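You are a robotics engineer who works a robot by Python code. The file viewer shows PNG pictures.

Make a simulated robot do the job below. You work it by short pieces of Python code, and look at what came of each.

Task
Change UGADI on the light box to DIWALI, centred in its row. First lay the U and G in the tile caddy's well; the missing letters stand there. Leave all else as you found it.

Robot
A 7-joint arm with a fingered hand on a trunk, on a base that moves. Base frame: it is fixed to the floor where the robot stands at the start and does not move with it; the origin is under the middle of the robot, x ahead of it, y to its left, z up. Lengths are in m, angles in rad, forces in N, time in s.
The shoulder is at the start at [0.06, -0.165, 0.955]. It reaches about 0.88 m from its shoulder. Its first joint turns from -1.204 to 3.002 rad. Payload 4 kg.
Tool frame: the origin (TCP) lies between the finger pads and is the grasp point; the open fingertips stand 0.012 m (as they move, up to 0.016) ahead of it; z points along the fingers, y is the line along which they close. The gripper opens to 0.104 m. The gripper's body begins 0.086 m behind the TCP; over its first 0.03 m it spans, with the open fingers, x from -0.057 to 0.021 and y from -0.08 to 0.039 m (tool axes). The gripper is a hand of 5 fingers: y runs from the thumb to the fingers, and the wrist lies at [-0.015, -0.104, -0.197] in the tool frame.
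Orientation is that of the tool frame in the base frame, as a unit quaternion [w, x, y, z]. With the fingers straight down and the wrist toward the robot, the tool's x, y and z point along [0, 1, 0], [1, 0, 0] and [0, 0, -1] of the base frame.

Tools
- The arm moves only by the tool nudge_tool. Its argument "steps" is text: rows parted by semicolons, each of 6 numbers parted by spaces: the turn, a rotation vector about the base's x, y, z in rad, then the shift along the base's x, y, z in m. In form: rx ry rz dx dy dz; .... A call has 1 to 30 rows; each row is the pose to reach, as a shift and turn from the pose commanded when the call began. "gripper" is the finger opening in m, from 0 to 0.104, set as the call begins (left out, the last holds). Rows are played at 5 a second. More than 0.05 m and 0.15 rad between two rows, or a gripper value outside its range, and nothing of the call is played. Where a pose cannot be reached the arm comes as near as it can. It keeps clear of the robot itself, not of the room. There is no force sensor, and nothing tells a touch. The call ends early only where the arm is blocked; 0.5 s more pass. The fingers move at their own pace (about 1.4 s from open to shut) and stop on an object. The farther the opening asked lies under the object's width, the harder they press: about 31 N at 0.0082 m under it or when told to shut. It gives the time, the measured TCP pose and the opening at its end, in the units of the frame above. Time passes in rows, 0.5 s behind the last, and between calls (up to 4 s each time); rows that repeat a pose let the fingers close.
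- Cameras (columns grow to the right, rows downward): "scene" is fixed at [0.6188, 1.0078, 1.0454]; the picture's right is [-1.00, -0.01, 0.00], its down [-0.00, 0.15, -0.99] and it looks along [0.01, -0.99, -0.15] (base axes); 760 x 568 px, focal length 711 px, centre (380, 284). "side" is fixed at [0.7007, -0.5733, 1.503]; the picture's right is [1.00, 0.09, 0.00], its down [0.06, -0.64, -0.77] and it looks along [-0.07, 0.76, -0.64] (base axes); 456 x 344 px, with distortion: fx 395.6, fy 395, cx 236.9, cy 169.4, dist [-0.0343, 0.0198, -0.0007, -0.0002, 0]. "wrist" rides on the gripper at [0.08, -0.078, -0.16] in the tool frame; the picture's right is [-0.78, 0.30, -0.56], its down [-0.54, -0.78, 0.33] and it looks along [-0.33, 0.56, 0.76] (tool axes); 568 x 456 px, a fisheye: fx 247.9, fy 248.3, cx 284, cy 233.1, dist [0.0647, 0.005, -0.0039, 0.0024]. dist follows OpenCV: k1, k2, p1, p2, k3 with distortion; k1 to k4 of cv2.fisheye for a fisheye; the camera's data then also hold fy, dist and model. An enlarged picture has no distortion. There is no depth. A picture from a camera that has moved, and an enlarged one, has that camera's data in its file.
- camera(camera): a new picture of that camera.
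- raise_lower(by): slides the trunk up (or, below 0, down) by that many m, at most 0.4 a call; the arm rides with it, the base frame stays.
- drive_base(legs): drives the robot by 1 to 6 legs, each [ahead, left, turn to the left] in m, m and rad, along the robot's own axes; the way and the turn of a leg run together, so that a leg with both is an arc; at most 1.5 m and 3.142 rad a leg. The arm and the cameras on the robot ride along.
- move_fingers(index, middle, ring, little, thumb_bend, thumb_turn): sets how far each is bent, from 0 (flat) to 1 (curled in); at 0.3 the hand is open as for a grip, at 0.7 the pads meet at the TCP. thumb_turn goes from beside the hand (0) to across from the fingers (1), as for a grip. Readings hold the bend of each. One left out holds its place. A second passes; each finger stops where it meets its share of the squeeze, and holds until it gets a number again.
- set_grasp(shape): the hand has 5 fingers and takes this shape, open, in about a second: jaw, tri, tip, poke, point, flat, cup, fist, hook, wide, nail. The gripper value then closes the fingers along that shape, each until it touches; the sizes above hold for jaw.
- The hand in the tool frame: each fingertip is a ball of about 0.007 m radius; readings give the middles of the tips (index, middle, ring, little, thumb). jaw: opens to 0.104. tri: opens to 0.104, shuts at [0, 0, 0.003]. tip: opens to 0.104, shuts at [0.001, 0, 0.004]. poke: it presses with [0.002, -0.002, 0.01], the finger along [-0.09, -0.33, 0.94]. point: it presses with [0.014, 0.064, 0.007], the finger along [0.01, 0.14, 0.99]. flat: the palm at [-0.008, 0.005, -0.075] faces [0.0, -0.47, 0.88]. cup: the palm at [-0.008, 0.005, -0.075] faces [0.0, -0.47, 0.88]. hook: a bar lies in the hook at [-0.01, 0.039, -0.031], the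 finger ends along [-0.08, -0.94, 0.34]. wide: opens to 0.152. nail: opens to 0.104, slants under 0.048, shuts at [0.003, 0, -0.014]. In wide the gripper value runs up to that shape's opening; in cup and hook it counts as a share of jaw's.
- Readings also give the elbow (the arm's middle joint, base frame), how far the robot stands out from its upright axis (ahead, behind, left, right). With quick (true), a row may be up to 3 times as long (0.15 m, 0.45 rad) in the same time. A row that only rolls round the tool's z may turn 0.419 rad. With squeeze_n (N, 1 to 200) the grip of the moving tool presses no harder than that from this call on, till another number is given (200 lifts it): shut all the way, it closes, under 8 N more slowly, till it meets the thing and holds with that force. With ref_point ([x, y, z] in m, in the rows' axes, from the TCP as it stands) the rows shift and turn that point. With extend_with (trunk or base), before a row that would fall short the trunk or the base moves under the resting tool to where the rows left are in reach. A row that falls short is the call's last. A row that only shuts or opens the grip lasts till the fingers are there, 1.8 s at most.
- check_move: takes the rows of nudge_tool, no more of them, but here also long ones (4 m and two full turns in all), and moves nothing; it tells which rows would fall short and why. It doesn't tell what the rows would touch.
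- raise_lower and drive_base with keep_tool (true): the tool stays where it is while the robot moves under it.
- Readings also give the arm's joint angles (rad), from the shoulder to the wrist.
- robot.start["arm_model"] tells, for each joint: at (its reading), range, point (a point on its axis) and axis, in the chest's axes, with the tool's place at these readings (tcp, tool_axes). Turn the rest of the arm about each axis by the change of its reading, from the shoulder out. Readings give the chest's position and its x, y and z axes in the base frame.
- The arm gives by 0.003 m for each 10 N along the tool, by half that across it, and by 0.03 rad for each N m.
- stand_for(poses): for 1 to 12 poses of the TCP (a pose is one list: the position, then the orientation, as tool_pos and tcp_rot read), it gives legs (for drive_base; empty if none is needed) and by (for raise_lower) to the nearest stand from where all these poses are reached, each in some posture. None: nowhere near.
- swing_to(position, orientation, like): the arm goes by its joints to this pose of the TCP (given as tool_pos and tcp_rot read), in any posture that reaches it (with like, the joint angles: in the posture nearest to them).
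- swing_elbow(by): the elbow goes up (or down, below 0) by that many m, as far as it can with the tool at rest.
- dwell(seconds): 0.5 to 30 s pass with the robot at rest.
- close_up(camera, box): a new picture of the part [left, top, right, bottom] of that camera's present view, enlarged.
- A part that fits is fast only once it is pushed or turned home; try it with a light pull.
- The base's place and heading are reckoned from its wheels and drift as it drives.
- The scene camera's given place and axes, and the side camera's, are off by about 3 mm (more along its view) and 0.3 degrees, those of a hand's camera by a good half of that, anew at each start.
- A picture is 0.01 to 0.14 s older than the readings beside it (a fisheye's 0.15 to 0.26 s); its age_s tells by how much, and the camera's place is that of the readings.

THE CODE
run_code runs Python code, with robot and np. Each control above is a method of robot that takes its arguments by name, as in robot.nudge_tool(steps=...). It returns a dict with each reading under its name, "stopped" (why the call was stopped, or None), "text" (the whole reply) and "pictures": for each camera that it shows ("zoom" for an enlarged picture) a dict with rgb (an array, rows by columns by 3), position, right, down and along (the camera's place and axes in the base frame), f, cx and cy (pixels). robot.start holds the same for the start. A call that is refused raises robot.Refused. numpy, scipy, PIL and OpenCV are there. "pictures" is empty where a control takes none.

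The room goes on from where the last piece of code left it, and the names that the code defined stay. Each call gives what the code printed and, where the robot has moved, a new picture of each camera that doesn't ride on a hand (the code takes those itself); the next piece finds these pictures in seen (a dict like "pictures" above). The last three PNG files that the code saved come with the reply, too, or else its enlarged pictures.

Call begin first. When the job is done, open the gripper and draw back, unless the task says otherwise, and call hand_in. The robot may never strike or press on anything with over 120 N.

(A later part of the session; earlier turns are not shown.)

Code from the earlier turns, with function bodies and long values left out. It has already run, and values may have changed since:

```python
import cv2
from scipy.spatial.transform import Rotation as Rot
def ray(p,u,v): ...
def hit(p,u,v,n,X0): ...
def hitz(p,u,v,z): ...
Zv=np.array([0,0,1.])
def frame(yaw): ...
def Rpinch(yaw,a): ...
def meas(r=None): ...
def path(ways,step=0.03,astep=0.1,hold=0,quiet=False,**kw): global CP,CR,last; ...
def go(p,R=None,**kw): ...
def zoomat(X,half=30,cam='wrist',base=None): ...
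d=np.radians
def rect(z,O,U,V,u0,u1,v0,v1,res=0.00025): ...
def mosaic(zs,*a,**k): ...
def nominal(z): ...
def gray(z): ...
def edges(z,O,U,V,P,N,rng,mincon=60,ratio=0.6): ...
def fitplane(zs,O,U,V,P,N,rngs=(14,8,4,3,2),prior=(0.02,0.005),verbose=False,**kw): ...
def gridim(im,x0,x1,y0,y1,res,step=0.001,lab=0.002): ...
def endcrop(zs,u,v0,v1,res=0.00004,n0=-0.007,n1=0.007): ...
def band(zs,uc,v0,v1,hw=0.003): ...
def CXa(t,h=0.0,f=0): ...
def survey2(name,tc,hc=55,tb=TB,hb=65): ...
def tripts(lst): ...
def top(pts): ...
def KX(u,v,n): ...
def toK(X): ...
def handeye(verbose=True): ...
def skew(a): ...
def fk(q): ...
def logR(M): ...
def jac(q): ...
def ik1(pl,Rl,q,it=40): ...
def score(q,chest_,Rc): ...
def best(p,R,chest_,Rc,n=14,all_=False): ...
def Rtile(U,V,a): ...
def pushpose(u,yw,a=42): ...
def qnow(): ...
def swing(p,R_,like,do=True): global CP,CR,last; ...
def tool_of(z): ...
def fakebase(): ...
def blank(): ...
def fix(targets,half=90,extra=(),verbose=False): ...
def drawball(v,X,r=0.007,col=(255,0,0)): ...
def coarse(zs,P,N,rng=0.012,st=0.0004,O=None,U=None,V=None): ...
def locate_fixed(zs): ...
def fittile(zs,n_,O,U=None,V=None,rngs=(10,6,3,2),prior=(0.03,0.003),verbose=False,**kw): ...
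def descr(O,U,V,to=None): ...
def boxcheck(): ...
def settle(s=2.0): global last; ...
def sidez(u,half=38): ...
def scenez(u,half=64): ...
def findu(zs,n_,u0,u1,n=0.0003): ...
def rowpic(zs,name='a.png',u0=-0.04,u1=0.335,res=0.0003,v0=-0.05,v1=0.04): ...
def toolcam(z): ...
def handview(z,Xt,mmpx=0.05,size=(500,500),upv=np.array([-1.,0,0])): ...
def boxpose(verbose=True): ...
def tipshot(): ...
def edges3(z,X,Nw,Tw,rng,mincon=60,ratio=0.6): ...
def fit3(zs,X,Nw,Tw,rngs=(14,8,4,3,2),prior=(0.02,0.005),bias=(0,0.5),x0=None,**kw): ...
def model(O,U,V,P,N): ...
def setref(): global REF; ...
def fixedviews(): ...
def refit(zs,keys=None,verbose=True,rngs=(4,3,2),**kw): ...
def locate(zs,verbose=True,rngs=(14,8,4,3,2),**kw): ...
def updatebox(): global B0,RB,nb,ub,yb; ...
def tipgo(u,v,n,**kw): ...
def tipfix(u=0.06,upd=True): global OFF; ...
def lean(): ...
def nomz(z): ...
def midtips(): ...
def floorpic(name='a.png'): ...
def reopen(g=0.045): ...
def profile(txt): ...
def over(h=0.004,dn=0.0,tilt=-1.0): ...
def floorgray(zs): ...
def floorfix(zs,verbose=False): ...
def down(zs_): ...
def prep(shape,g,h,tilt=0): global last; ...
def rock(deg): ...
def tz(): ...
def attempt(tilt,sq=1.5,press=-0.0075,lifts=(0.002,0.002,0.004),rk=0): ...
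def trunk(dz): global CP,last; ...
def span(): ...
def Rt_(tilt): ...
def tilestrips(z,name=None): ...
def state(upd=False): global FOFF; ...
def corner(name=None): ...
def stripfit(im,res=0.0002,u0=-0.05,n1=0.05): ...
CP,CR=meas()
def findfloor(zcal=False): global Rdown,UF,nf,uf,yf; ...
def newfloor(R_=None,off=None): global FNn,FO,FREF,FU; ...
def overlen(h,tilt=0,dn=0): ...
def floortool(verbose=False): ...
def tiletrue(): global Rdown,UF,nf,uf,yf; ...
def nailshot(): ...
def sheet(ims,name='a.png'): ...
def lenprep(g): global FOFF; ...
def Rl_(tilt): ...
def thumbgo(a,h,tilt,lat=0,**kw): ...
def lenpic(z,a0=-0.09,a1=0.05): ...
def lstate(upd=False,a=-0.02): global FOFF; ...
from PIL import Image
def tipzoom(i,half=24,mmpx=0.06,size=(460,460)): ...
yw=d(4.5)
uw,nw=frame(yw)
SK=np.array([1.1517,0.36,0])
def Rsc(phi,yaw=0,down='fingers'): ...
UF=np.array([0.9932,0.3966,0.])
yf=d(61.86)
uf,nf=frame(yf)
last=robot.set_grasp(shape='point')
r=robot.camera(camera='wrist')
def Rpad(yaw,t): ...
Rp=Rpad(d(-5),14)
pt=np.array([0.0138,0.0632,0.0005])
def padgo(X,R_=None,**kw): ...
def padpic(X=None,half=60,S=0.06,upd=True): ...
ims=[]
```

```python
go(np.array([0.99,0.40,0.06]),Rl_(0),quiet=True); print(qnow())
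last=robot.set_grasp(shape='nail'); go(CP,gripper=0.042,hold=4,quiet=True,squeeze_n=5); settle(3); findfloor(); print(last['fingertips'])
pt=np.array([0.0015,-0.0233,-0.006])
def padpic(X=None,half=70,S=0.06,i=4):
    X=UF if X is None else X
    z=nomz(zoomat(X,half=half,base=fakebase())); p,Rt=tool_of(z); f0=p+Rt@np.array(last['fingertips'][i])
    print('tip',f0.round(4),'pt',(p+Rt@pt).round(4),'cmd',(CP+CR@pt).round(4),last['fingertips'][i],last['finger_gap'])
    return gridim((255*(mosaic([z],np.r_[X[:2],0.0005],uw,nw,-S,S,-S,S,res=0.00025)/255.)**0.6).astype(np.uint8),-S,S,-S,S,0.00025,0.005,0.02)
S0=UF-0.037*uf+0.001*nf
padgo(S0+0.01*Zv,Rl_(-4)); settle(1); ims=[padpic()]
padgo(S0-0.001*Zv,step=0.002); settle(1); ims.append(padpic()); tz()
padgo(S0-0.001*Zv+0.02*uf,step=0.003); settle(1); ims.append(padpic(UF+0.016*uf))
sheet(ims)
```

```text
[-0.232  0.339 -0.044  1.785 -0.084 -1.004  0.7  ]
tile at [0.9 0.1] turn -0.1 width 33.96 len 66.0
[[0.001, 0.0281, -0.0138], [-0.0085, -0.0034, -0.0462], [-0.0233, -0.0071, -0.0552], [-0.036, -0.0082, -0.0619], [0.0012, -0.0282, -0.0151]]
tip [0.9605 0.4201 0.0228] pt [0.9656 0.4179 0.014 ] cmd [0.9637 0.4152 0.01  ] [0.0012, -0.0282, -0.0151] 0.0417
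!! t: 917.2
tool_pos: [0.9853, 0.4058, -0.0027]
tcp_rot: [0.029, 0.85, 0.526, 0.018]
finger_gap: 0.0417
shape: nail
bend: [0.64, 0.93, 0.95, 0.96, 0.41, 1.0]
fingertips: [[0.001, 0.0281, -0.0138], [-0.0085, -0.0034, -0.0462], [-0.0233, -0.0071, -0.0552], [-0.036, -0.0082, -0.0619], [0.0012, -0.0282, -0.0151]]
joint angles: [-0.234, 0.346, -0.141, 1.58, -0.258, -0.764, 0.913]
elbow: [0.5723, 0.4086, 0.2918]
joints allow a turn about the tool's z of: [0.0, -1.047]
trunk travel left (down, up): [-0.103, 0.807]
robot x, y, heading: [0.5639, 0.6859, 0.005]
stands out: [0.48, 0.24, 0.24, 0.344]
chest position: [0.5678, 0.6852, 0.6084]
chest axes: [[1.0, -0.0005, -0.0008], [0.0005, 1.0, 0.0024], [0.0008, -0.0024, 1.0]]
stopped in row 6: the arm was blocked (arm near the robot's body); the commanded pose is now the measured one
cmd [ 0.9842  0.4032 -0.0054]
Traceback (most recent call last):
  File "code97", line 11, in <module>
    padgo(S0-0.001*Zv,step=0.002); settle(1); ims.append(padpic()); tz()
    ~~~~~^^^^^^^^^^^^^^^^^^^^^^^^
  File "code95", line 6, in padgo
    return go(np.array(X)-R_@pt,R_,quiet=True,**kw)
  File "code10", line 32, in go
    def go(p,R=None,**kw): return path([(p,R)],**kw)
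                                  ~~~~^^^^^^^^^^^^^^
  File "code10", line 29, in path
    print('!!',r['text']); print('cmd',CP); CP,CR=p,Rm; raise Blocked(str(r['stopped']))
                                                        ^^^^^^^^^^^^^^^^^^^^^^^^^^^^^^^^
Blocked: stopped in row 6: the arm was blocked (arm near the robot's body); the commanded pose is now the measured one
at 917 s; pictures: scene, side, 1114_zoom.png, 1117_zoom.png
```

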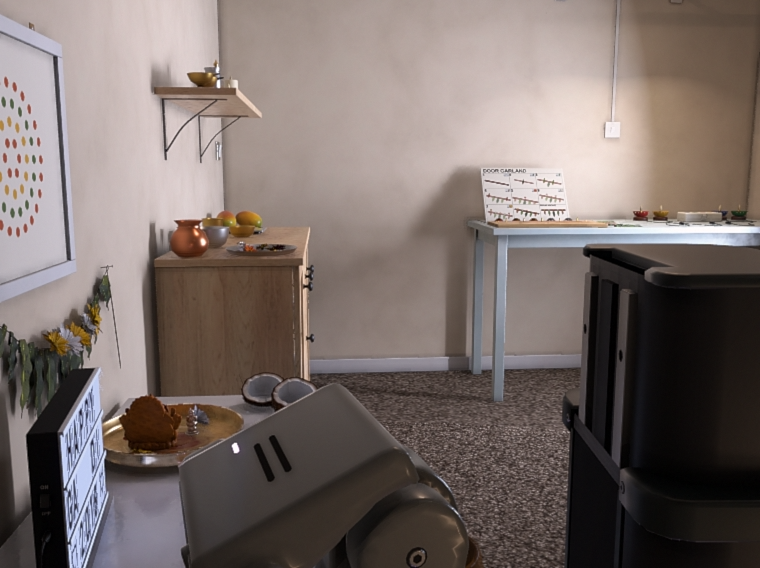

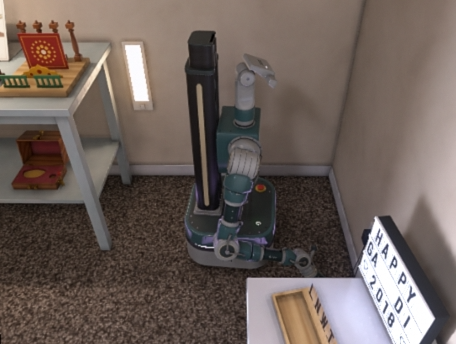

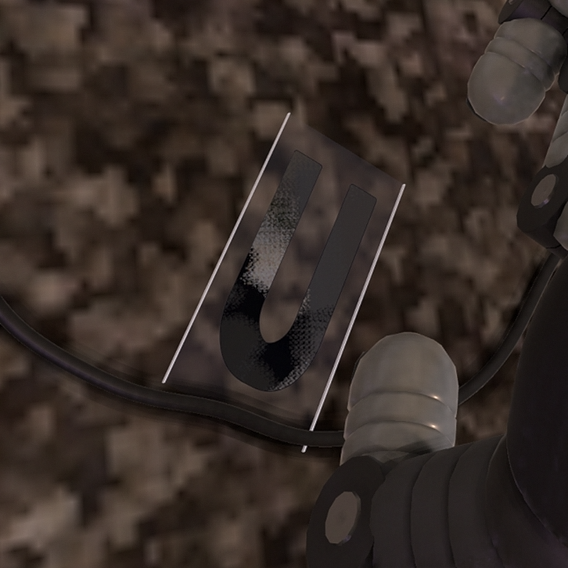

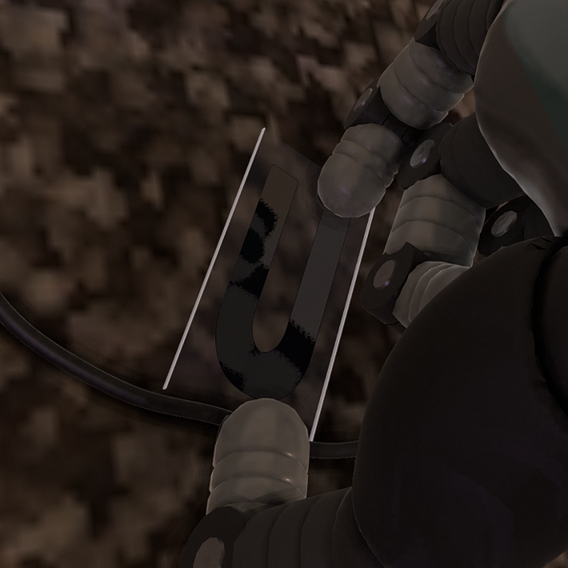

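```python
go(CP+0.05*Zv,step=0.01,quiet=True)
last=robot.drive_base(legs=[[-0.03,0.03,0]],keep_tool=True); print(last['stopped'],last['robot x, y, heading'],last['tool_pos']); settle(1); CP,CR=meas()
go(np.array([0.99,0.40,0.06]),Rl_(0),quiet=True); settle(2); findfloor(); print(qnow(),last['elbow'])
S0=UF-0.037*uf+0.001*nf
padgo(S0+0.01*Zv,Rl_(-4)); settle(1); ims=[padpic()]
padgo(S0-0.001*Zv,step=0.002); settle(1); ims.append(padpic()); tz()
padgo(S0-0.001*Zv+0.02*uf,step=0.003); settle(1); ims.append(padpic(UF+0.016*uf))
sheet(ims)
```

```text
None [0.536, 0.7132, -0.003] [0.9853, 0.4034, 0.0485]
tile at [ 0.1 -0.5] turn 0.0 width 33.82 len 65.6
[-0.138  0.476 -0.113  1.681  0.016 -0.972  0.771] [0.573, 0.3966, 0.3039]
tip [0.9596 0.4171 0.0209] pt [0.9647 0.4148 0.0122] cmd [0.9636 0.4147 0.01  ] [0.0012, -0.0282, -0.0151] 0.0417
tip [0.9584 0.4172 0.009 ] pt [0.964  0.4144 0.0006] cmd [ 0.9636  0.4147 -0.001 ] [0.0015, -0.0289, -0.0148] 0.0416
   true z -4.06 tilt -4.04
tip [0.9749 0.4085 0.0088] pt [0.9811 0.406  0.    ] cmd [ 0.9815  0.4058 -0.001 ] [0.0009, -0.0293, -0.0152] 0.0416
at 931 s; pictures: scene, side, a.png
```

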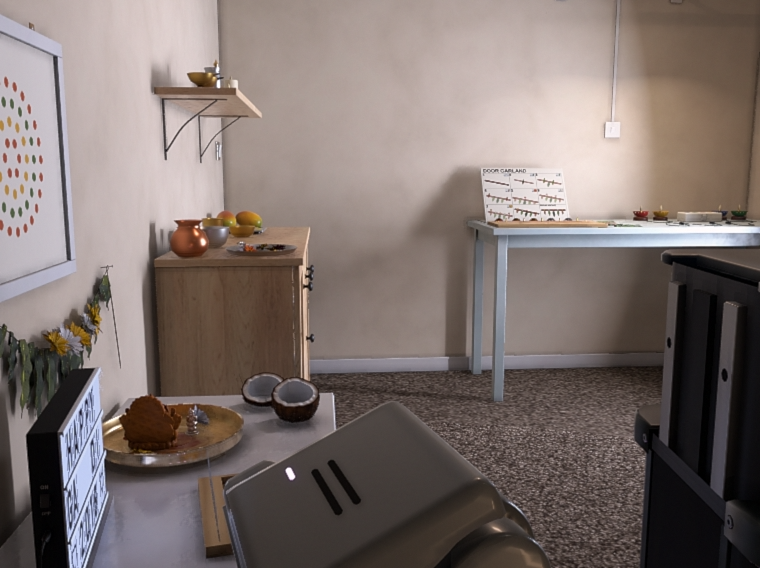

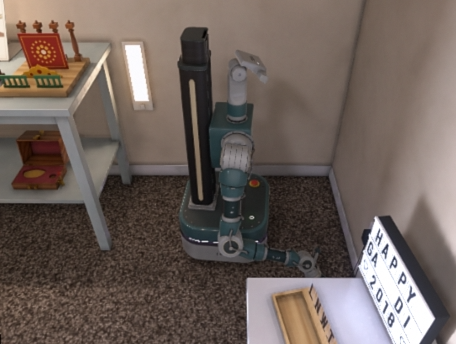

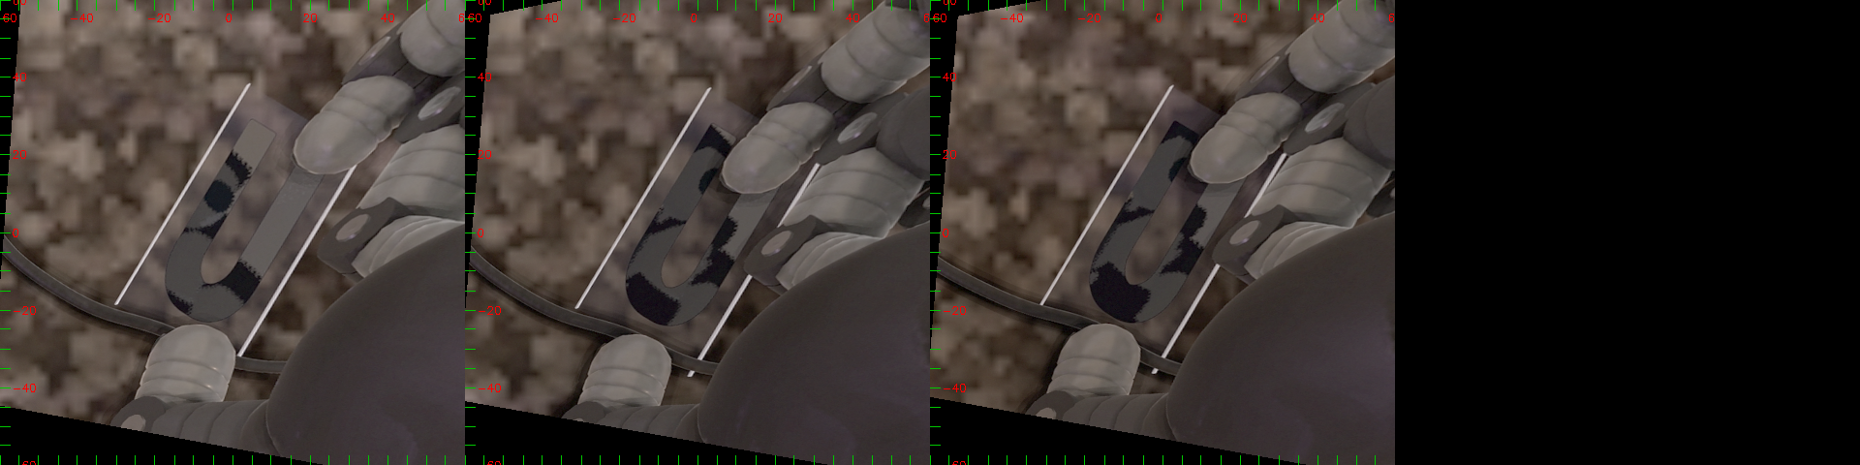

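```python
settle(0.5); print(last['text'])
ims=[padpic(),padpic(UF+0.016*uf)]
try:
    p,Rt,zs=floortool(True); print(p,meas()[0])
except Exception as e: print('err',e)
print(UF,uf)
sheet(ims)
```

```text
t: 931.3
tool_pos: [1.0012, 0.3954, -0.0041]
tcp_rot: [0.031, 0.85, 0.525, 0.018]
finger_gap: 0.0416
shape: nail
bend: [0.64, 0.93, 0.95, 0.96, 0.42, 1.0]
fingertips: [[0.001, 0.0281, -0.0138], [-0.0085, -0.0034, -0.0462], [-0.0233, -0.0071, -0.0552], [-0.036, -0.0082, -0.0619], [0.0009, -0.0293, -0.0152]]
joint angles: [-0.094, 0.386, -0.124, 1.421, -0.148, -0.717, 0.824]
elbow: [0.5866, 0.4254, 0.2898]
trunk travel left (down, up): [-0.103, 0.807]
robot x, y, heading: [0.5365, 0.7128, -0.003]
stands out: [0.526, 0.24, 0.24, 0.384]
chest position: [0.5376, 0.7145, 0.6092]
chest axes: [[1.0, -0.001, -0.0011], [0.001, 1.0, 0.0025], [0.001, -0.0025, 1.0]]
tip [0.9748 0.4083 0.0088] pt [0.981  0.4059 0.    ] cmd [ 0.9815  0.4058 -0.001 ] [0.0009, -0.0293, -0.0152] 0.0416
tip [0.9748 0.4083 0.0088] pt [0.981  0.4059 0.    ] cmd [ 0.9815  0.4058 -0.001 ] [0.0009, -0.0293, -0.0152] 0.0416
floor pts 103 med 0.23
[ 1.0012  0.3932 -0.0044] [ 1.0012  0.3954 -0.0041]
[0.9962 0.3972 0.    ] [ 0.8941 -0.4478  0.    ]
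at 931 s; pictures: scene, side, a.png
```

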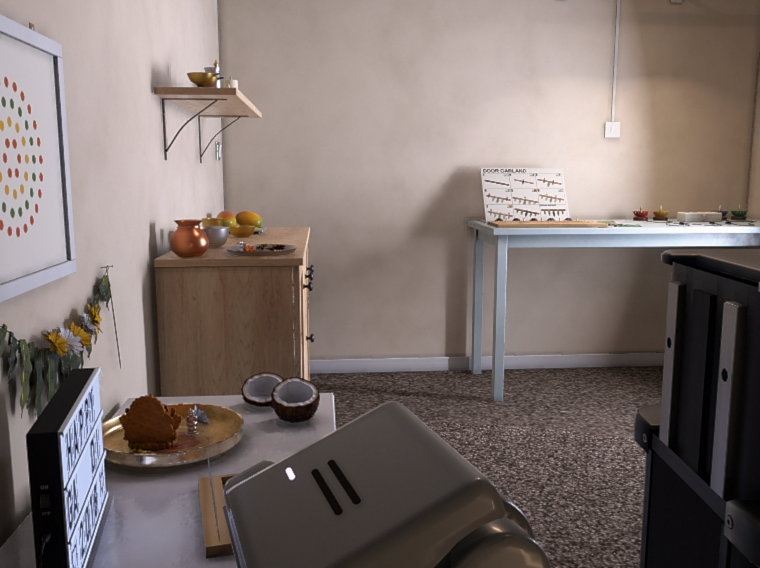

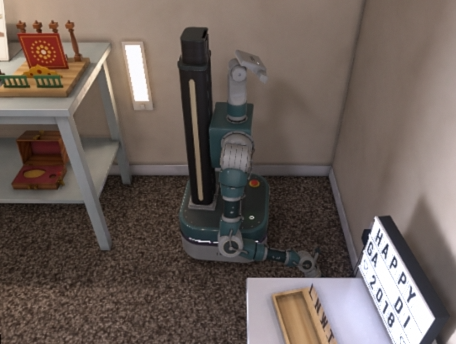

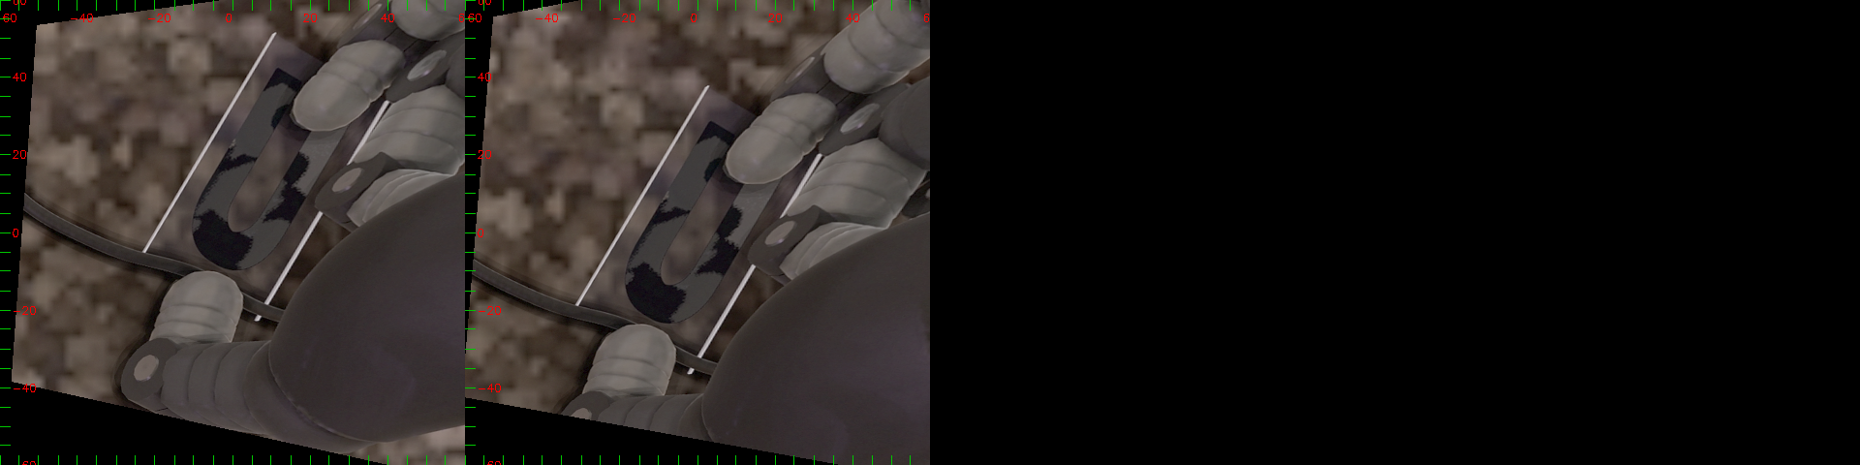

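```python
go(CP-0.004*uf,step=0.002,quiet=True); go(CP+0.07*Zv,step=0.005,quiet=True); settle(1.5)
UF=UF+0.0165*uf; findfloor(); print(UF,np.degrees(yf))
zs=[nomz(zoomat(np.array(X),half=130,base=fakebase())) for X in [(1.02,0.45,0),(0.95,0.33,0),(1.1,0.4,0),(0.92,0.45,0)]]
im=mosaic(zs,np.zeros(3),np.array([0,-1.,0]),np.array([1.,0,0]),-0.56,-0.16,0.86,1.20,res=0.0004)
Image.fromarray(gridim((255*(im/255.)**0.6).astype(np.uint8),-0.56,-0.16,0.86,1.20,0.0004,0.01,0.02)).save('a.png')
r=robot.camera(camera='wrist'); Image.fromarray((255*(r['pictures']['wrist']['rgb']/255.)**0.6).astype(np.uint8)).resize((1136,912)).save('b.png')
```

```text
tile at [0.2 0.3] turn 0.2 width 33.92 len 66.0
[1.0113 0.3901 0.    ] 63.60312625366183
at 937 s; pictures: scene, side, a.png, b.png
```

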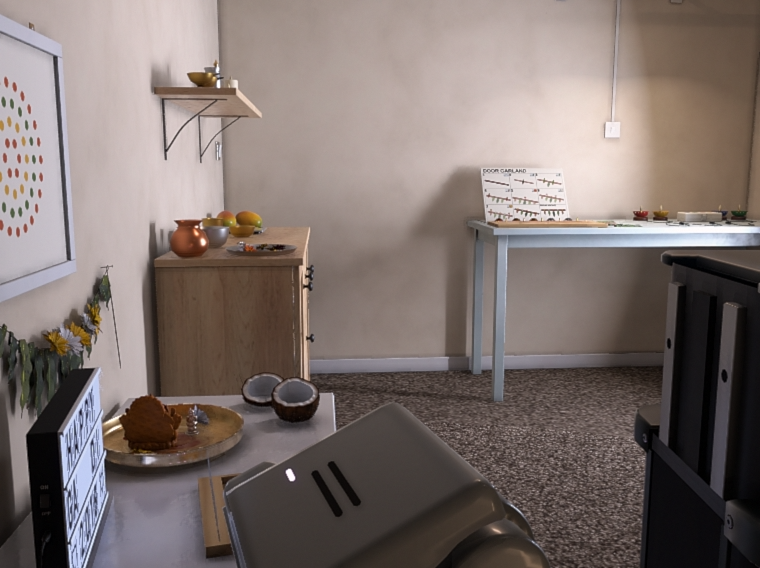

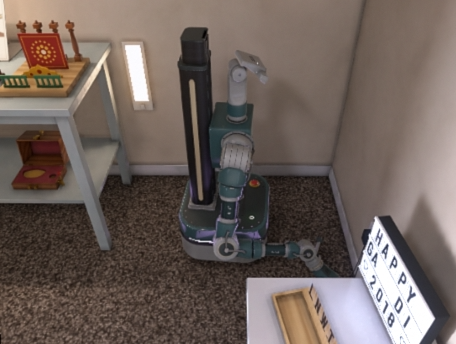

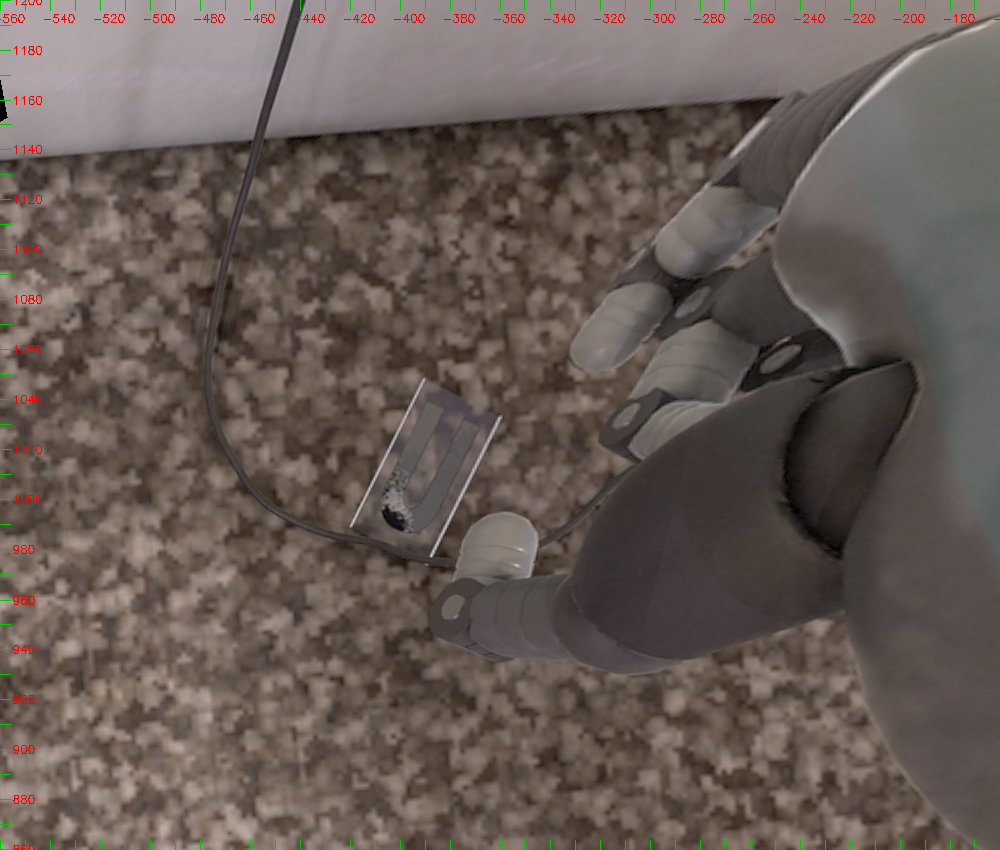

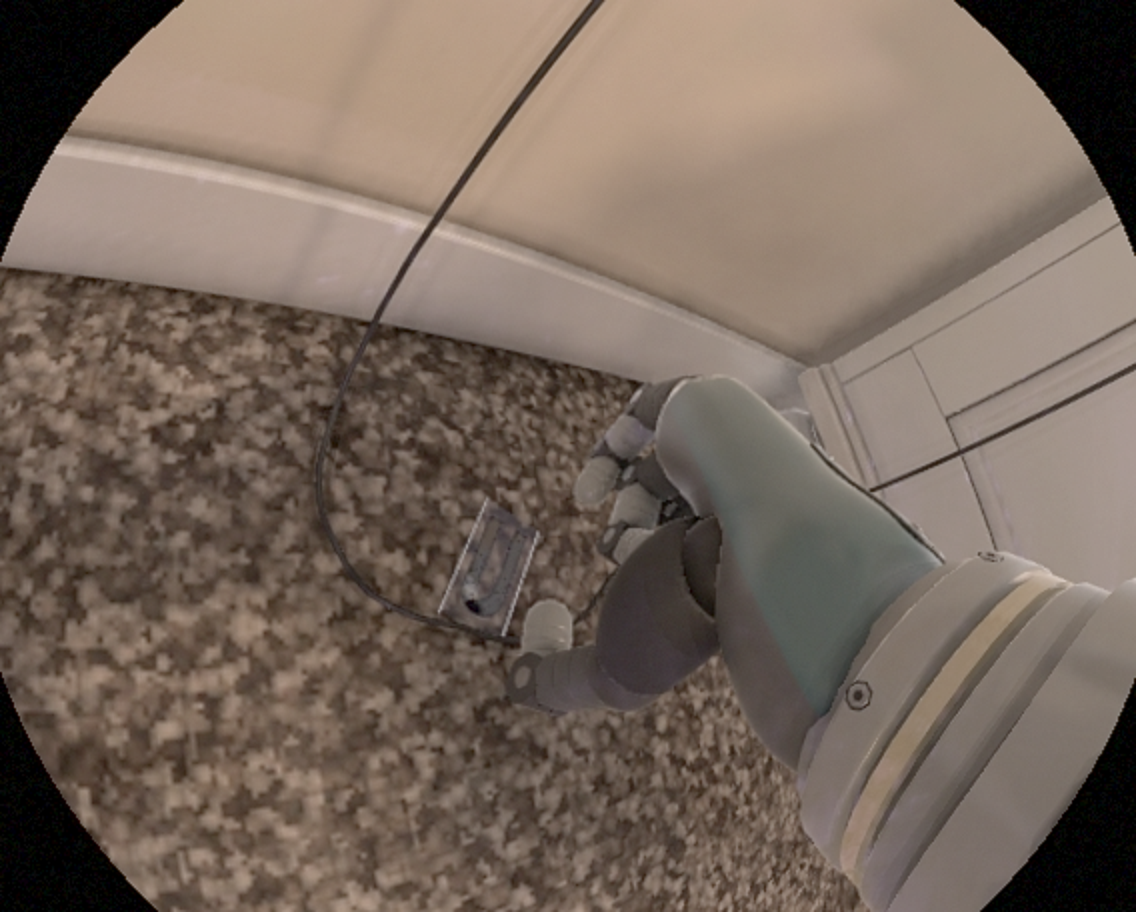

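```python
VW=[]
for P in [(0.96,0.36,0.10),(0.93,0.27,0.12)]:
    go(np.array(P),Rpinch(d(-50),d(90)),quiet=True); settle(1.5); print(qnow())
    r=robot.camera(camera='wrist'); VW.append(r['pictures']['wrist'])
Image.fromarray(np.hstack([(255*(v['rgb']/255.)**0.6).astype(np.uint8) for v in VW])).resize((1704,684)).save('a.png')
```

```text
[-0.176  0.361  0.054  1.819 -0.166 -1.25   0.976]
[-0.284  0.515  0.236  1.812  0.061 -1.164  0.883]
at 943 s; pictures: scene, side, a.png
```

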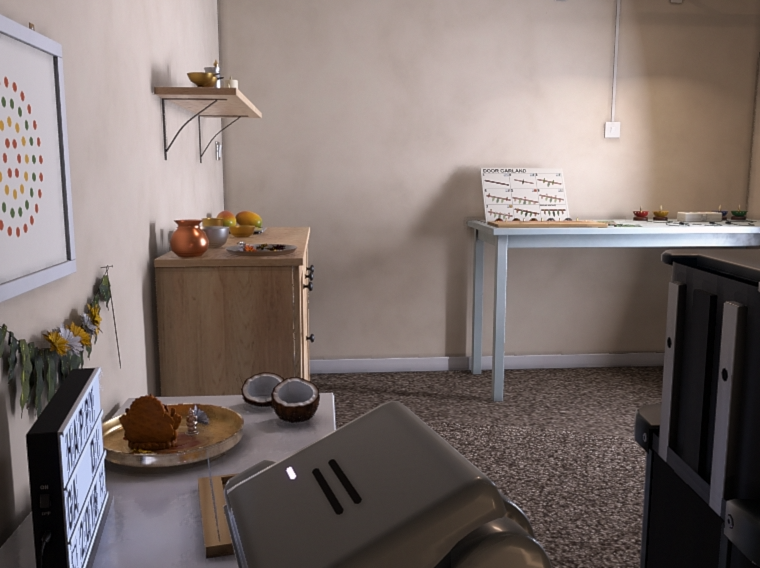

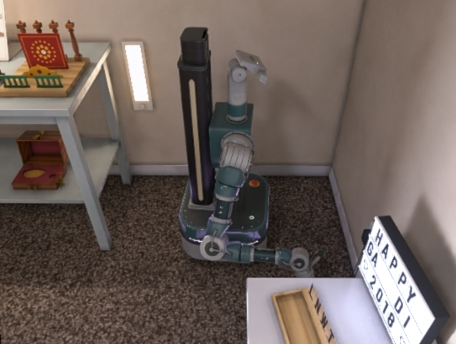

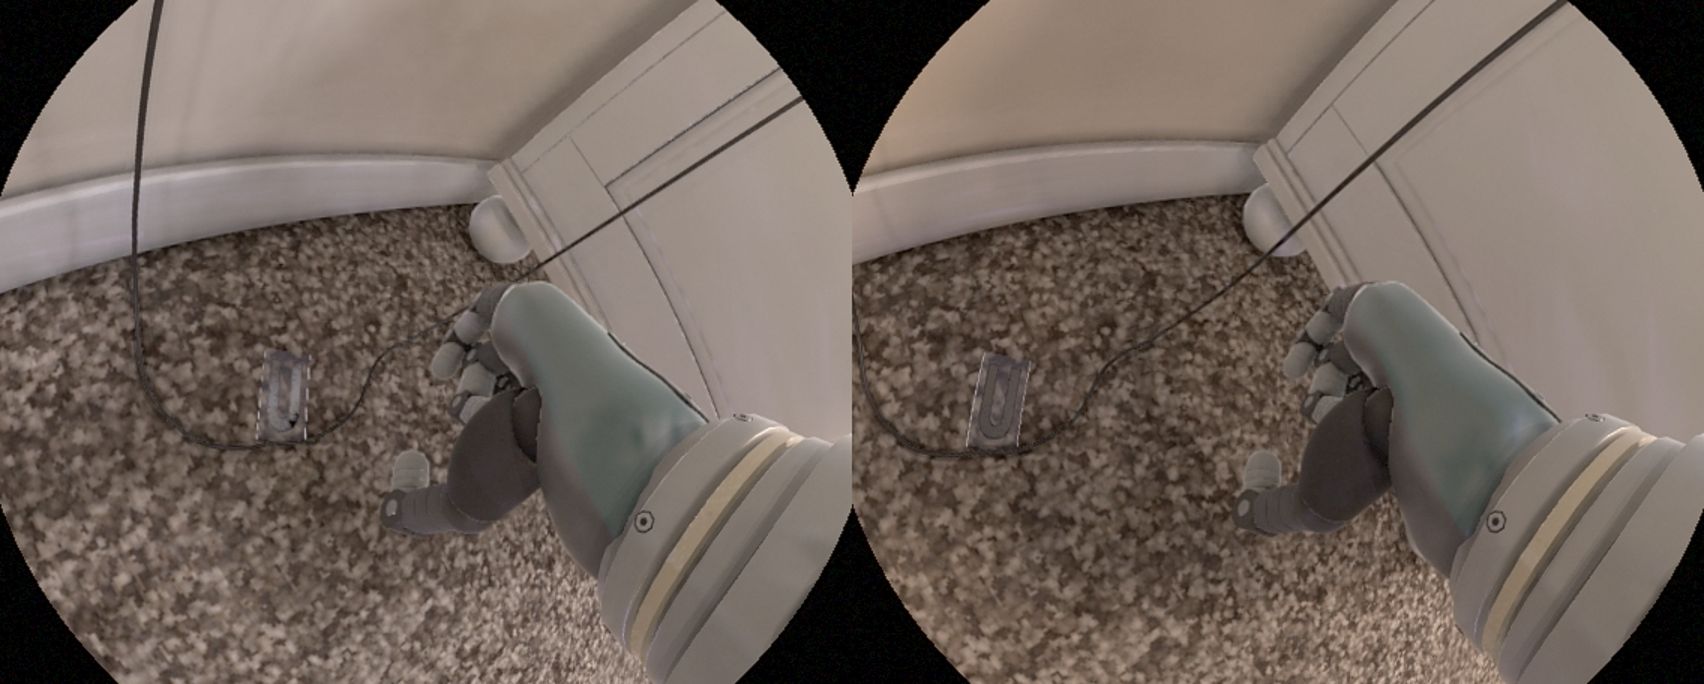

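```python
def curve_tri(A,B,pa,pb):
    pa=np.array(pa,float);pb=np.array(pb,float)
    t=np.linspace(0,len(pb)-1,400); pbi=np.c_[np.interp(t,np.arange(len(pb)),pb[:,0]),np.interp(t,np.arange(len(pb)),pb[:,1])]
    rb=[ray(B,*x) for x in pbi]
    for x in pa:
        o,dd=ray(A,*x); bst=None
        for o2,d2 in rb:
            s=np.linalg.lstsq(np.c_[dd,-d2],o2-o,rcond=None)[0]; X1=o+s[0]*dd;X2=o2+s[1]*d2; e=np.linalg.norm(X1-X2)
            if s.min()>0.03 and (bst is None or e<bst[0]): bst=(e,(X1+X2)/2)
        print(bst[1].round(3),round(bst[0]*1e3,1))
pa=np.array([(382,356),(410,340),(458,312),(540,266),(620,213),(700,163),(800,102)])/1.5
pb=np.array([(240,385),(258,362),(298,341),(348,307),(428,240),(518,160),(618,75),(703,8)])/1.5
curve_tri(VW[0],VW[1],pa,pb)
print([hitz(VW[0],u/1.5,v/1.5,0.0015).round(3) for u,v in [(140,360),(190,437),(260,444),(330,430),(360,398),(382,356)]])
print('skirt top',[hit(VW[0],u/1.5,v/1.5,nw,SK).round(3) for u,v in [(200,160),(300,155),(400,155)]])
```

```text
[ 1.016  0.299 -0.001] 0.0
[1.02  0.27  0.007] 0.0
[1.024 0.242 0.046] 0.1
[1.021 0.232 0.13 ] 0.3
[1.024 0.222 0.197] 0.3
[1.024 0.222 0.256] 0.1
[1.02  0.231 0.318] 8.4
[array([1.063, 0.478, 0.002]), array([1.005, 0.462, 0.002]), array([0.985, 0.42 , 0.002]), array([0.976, 0.369, 0.002]), array([0.989, 0.335, 0.002]), array([1.015, 0.301, 0.002])]
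skirt top [array([1.147, 0.424, 0.085]), array([1.152, 0.355, 0.083]), array([1.159, 0.262, 0.084])]
at 943 s; pictures: none, as the robot has not moved
```

```python
go(np.array([0.95,0.40,0.07]),Rpinch(d(-15),d(90)),quiet=True)
last=robot.set_grasp(shape='tip'); go(CP,gripper=0.104,hold=4,quiet=True); settle(5); print(last['fingertips'],last['bend']); findfloor()
pt=np.array([0.0006,0.0583+0.003,0.002+0.0095])
def Rdor(yaw): return Rpad(yaw,-5)
def stroke(cb,fb,dist,gap=0.003,h=-0.0008,ymin=-20,ymax=30,c=0.037):
    global UF,yf,uf,nf
    cb=np.array(cb,float); fb=np.array(fb,float); P=UF.copy(); y=yf; ways=[]
    def way(P,y,back=0,hh=h):
        u,n=frame(y); f=fb[0]*u+fb[1]*n; X=P+cb[0]*u+cb[1]*n-back*f+hh*Zv
        R_=Rdor(np.clip(np.arctan2(f[1],f[0]),d(ymin),d(ymax))); return (X-R_@pt,R_)
    path([way(P,y,gap,0.03),way(P,y,gap,0.006)],quiet=True); path([way(P,y,gap)],step=0.002,quiet=True,hold=2)
    m=cb[0]*fb[1]-cb[1]*fb[0]; k=1/(1+m*m/c/c); N=int(np.ceil(dist/0.003)); ds=dist/N
    for i in range(N):
        u,n=frame(y+0.5*k*m/c/c*ds); P=P+k*ds*(fb[0]*u+fb[1]*n); y+=k*m/c/c*ds; ways.append(way(P,y))
    path(ways,step=0.004,quiet=True,hold=1); print('end tip',last['fingertips'][0],last['bend'][0])
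    path([way(P,y,0.002),way(P,y,0.004,0.01)],step=0.004,quiet=True)
    go(CP+0.04*Zv-0.02*CR[:,1]*[1,1,0],quiet=True); settle(1.2)
    UF,yf=P,y; uf,nf=frame(yf); findfloor(); print('U',UF.round(4),round(np.degrees(yf),1))
stroke((-0.033,0.009),(1,0),0.02,gap=0.002)
Image.fromarray(padpic(i=0)).save('a.png')
```

```text
[[0.0008, 0.0586, 0.0026], [-0.0085, -0.0034, -0.0462], [-0.0233, -0.0071, -0.0552], [-0.036, -0.0082, -0.0619], [-0.0008, -0.0604, 0.0006]] [0.31, 0.93, 0.95, 0.96, 0.34, 0.97]
tile at [1.5 0.5] turn -0.1 width 34.15 len 66.8
end tip [0.0008, 0.0586, 0.0026] 0.32
tile at [-20.6  -1.5] turn 7.1 width 33.94 len 66.1
U [1.0112 0.3906 0.    ] 63.6
tip [0.9841 0.4177 0.0589] pt [0.9859 0.4169 0.0498] cmd [0.9846 0.4152 0.05  ] [0.0008, 0.0586, 0.0026] 0.0905
at 961 s; pictures: scene, side, a.png
```

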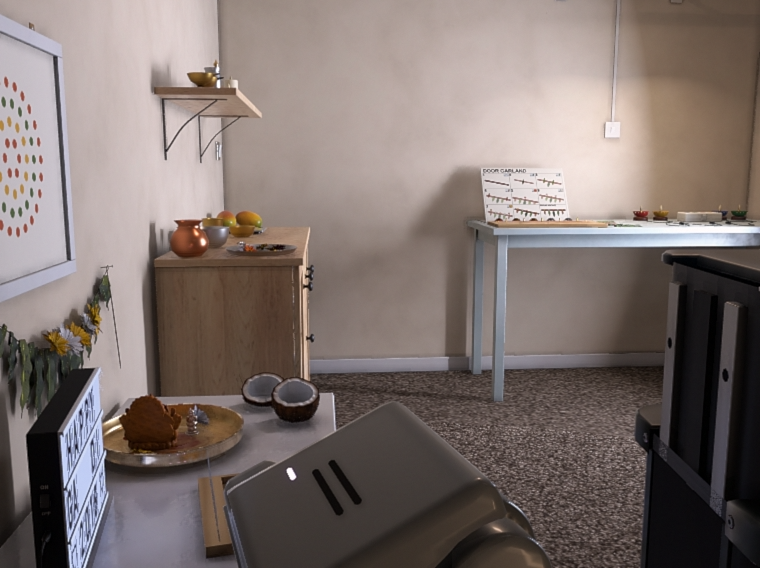

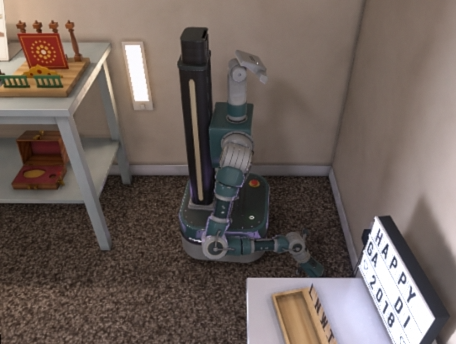

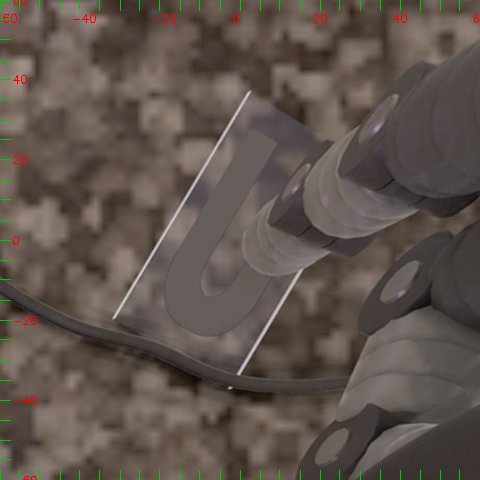

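```python
go(np.array([0.97,0.37,0.07]),Rpinch(d(0),d(90)),quiet=True)
def sideview(x=0.008,res=0.00025):
    pm,Rm=meas(); z=zoomat(pm+Rm@[0,0,-0.01],half=95,base=fakebase()); zz=toolcam(z)
    im,ok,us,vs=rect(zz,np.array([x,0,0]),np.array([0,-1.,0]),np.array([0,0,-1.]),-0.06,0.06,-0.02,0.05,res=res)
    im=(255*(im/255.)**0.55).astype(np.uint8).copy()
    for i in (0,4):
        f=np.array(last['fingertips'][i]); c=(int((-f[1]+0.06)/res),int((0.05+f[2])/res)); cv2.circle(im,c,2,(255,0,0),-1); cv2.circle(im,c,int(0.007/res),(255,0,0),1)
    print(last['shape'],last['finger_gap'],last['fingertips'][0],last['fingertips'][4],last['bend'])
    return gridim(im,-0.06,0.06,-0.02,0.05,res,0.005,0.02)
ims=[]
for g in [0.075,0.05,0.025]:
    go(CP,gripper=g,hold=4,quiet=True); settle(2.5); ims.append(sideview())
last=robot.set_grasp(shape='nail')
for g in [0.075,0.06,0.03]:
    go(CP,gripper=g,hold=4,quiet=True); settle(2.5); ims.append(sideview())
a=np.vstack([np.hstack(ims[:3]),np.hstack(ims[3:])]); Image.fromarray(a).resize((int(a.shape[1]*1.3),int(a.shape[0]*1.3)),Image.BICUBIC).save('a.png')
```

```text
tip 0.0766 [0.0003, 0.043, 0.004] [0.0, -0.0465, 0.0038] [0.41, 0.93, 0.95, 0.96, 0.4, 0.99]
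tip 0.0497 [0.0, 0.0319, 0.004] [0.0001, -0.0328, 0.0032] [0.5, 0.93, 0.95, 0.96, 0.52, 1.0]
tip 0.0253 [-0.0005, 0.0188, 0.0043] [-0.0007, -0.0215, 0.0026] [0.6, 0.93, 0.95, 0.96, 0.6, 1.0]
nail 0.0749 [-0.001, 0.0451, 0.0035] [-0.0001, -0.0457, 0.0032] [0.4, 0.93, 0.95, 0.96, 0.42, 1.0]
nail 0.0599 [-0.0002, 0.0369, -0.0057] [0.0003, -0.0382, -0.0065] [0.5, 0.93, 0.95, 0.96, 0.38, 1.0]
nail 0.0298 [0.0021, 0.022, -0.0145] [0.0023, -0.022, -0.015] [0.7, 0.93, 0.95, 0.96, 0.5, 1.0]
at 991 s; pictures: scene, side, a.png
```

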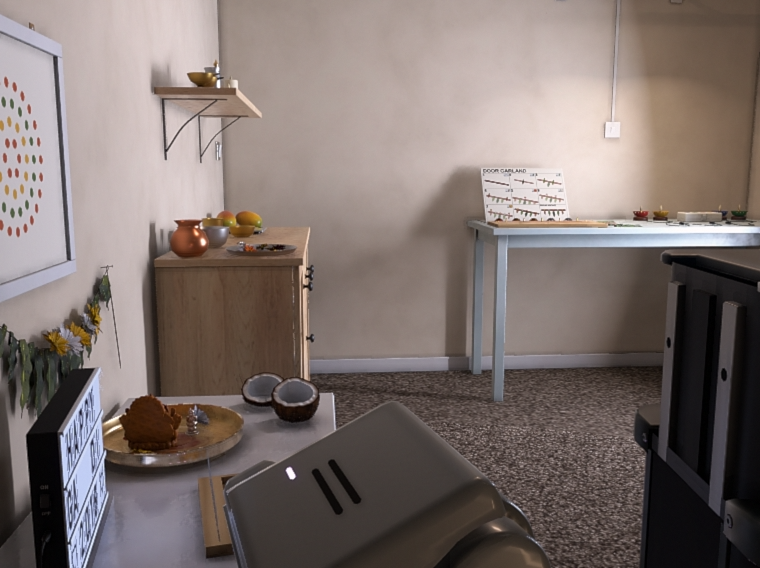

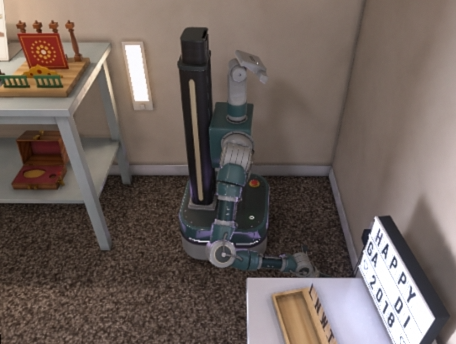

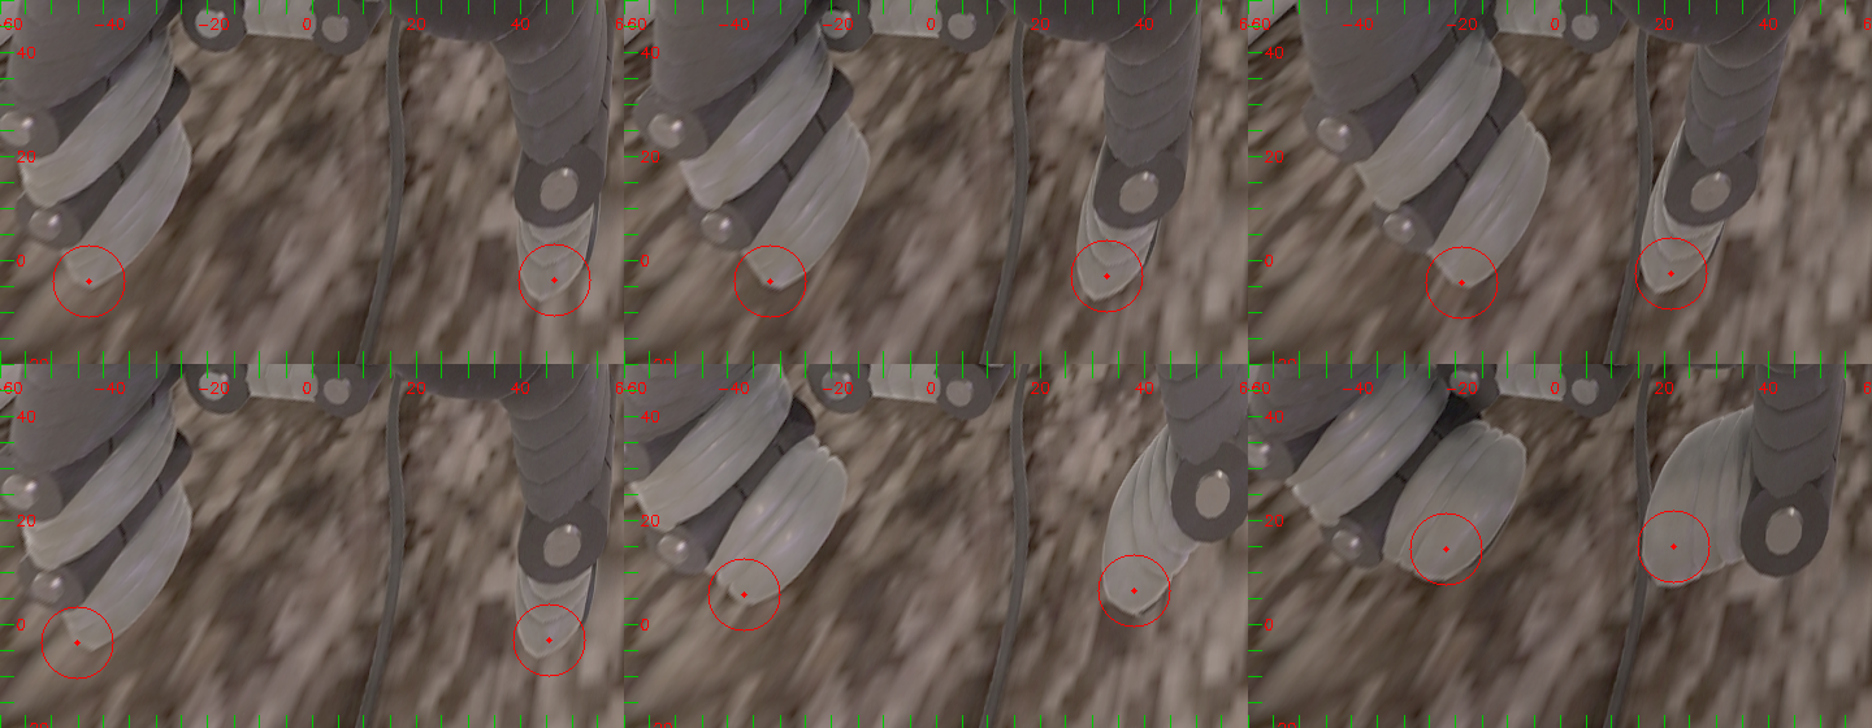

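```python
last=robot.set_grasp(shape='tip'); go(CP,gripper=0.045,hold=4,quiet=True); settle(4); print(last['fingertips'][0],last['fingertips'][4])
pt=np.array(last['fingertips'][0])+[0,0.004,0.009]
stroke((-0.033,0.009),(1,0),0.02,gap=0.002,h=-0.0012)
Image.fromarray(padpic(i=0)).save('a.png')
```

```text
[-0.0004, 0.0289, 0.0036] [-0.0001, -0.0294, 0.0034]
end tip [-0.0002, 0.0305, 0.0045] 0.51
Traceback (most recent call last):
  File "code105", line 3, in <module>
    stroke((-0.033,0.009),(1,0),0.02,gap=0.002,h=-0.0012)
    ~~~~~~^^^^^^^^^^^^^^^^^^^^^^^^^^^^^^^^^^^^^^^^^^^^^^^
  File "code103", line 18, in stroke
    UF,yf=P,y; uf,nf=frame(yf); findfloor(); print('U',UF.round(4),round(np.degrees(yf),1))
                                ~~~~~~~~~^^
  File "code79", line 14, in findfloor
    L=sorted(L,key=lambda l:-l[0])[:2]; t=L[0][2]; nn=np.array([-t[1],t[0]]); wdt=abs((L[0][1]-L[1][1])@nn)
                                                                                               ~^^^
IndexError: list index out of range
at 1006 s; pictures: scene, side, 1203_zoom.png
```

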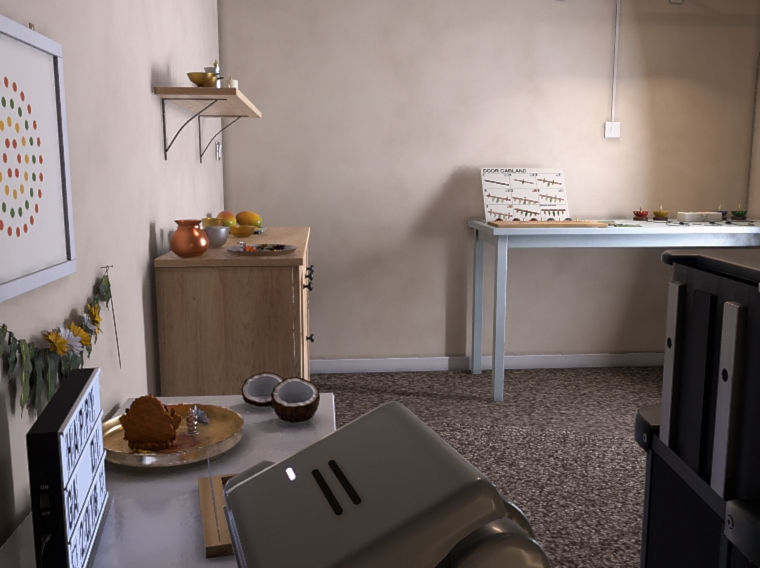

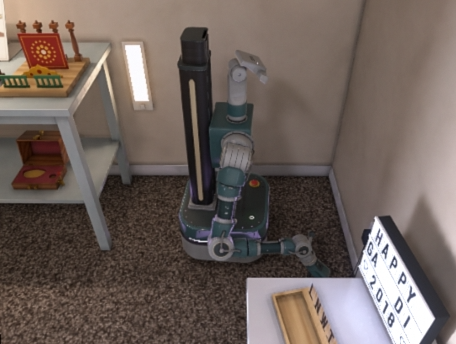

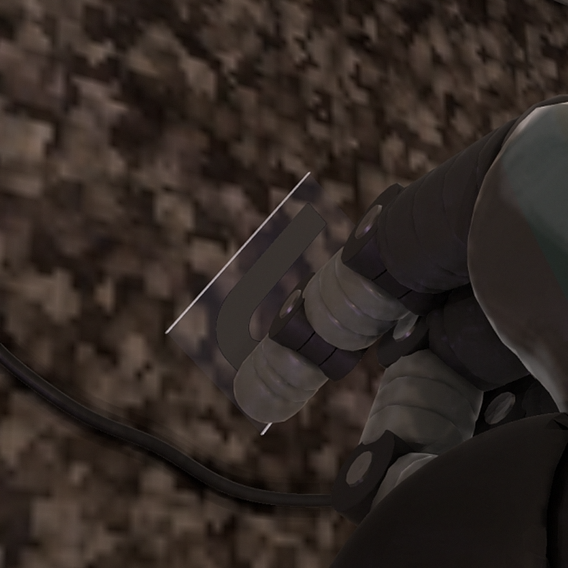

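```python
def lookU():
    R_=Rdor(d(-5)); go(np.r_[CP[:2],max(CP[2],0.03)],quiet=True); go(UF+0.05*Zv-0.03*R_[:,0]-0.055*R_[:,1]*[1,1,0],R_,quiet=True); settle(1.2); findfloor(); print('U',UF.round(4),round(np.degrees(yf),1))
def stroke(cb,fb,dist,gap=0.003,h=-0.0012,ymin=-20,ymax=25,c=0.037,turn=True):
    global UF,yf,uf,nf,pt
    pt=np.array(last['fingertips'][0])*[0,1,0]+[0,0.004,0.013]
    cb=np.array(cb,float); fb=np.array(fb,float); P=UF.copy(); y=yf; ways=[]
    def way(P,y,back=0,hh=h):
        u,n=frame(y); f=fb[0]*u+fb[1]*n; X=P+cb[0]*u+cb[1]*n-back*f+hh*Zv
        R_=Rdor(np.clip(np.arctan2(f[1],f[0]),d(ymin),d(ymax))); return (X-R_@pt,R_)
    path([way(P,y,gap,0.03),way(P,y,gap,0.006)],quiet=True); path([way(P,y,gap)],step=0.002,quiet=True,hold=2)
    m=cb[0]*fb[1]-cb[1]*fb[0]; k=1/(1+m*m/c/c); N=int(np.ceil(dist/0.003)); ds=dist/N
    for i in range(N):
        u,n=frame(y+0.5*k*m/c/c*ds); P=P+k*ds*(fb[0]*u+fb[1]*n); y+=k*m/c/c*ds; ways.append(way(P,y))
    path(ways,step=0.004,quiet=True,hold=1); print('end tip',last['fingertips'][0],last['bend'][0])
    path([way(P,y,0.002),way(P,y,0.004,0.01)],step=0.004,quiet=True)
    UF,yf=P,y; uf,nf=frame(yf); lookU()
lookU()
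stroke((-0.033,0.011),(1,0),0.035)
Image.fromarray(padpic(i=0)).save('a.png')
```

```text
tile at [ 1.3 -2.7] turn -1.1 width 33.94 len 66.2
U [1.0271 0.3782 0.    ] 55.4
end tip [0.0002, 0.0297, 0.0032] 0.52
tile at [0.5 0.3] turn 5.1 width 33.92 len 66.1
U [1.0515 0.3566 0.    ] 45.7
tip [1.0264 0.3282 0.0454] pt [1.0302 0.3281 0.0361] cmd [1.0268 0.3287 0.034 ] [-0.0003, 0.03, 0.004] 0.0438
at 1020 s; pictures: scene, side, a.png
```

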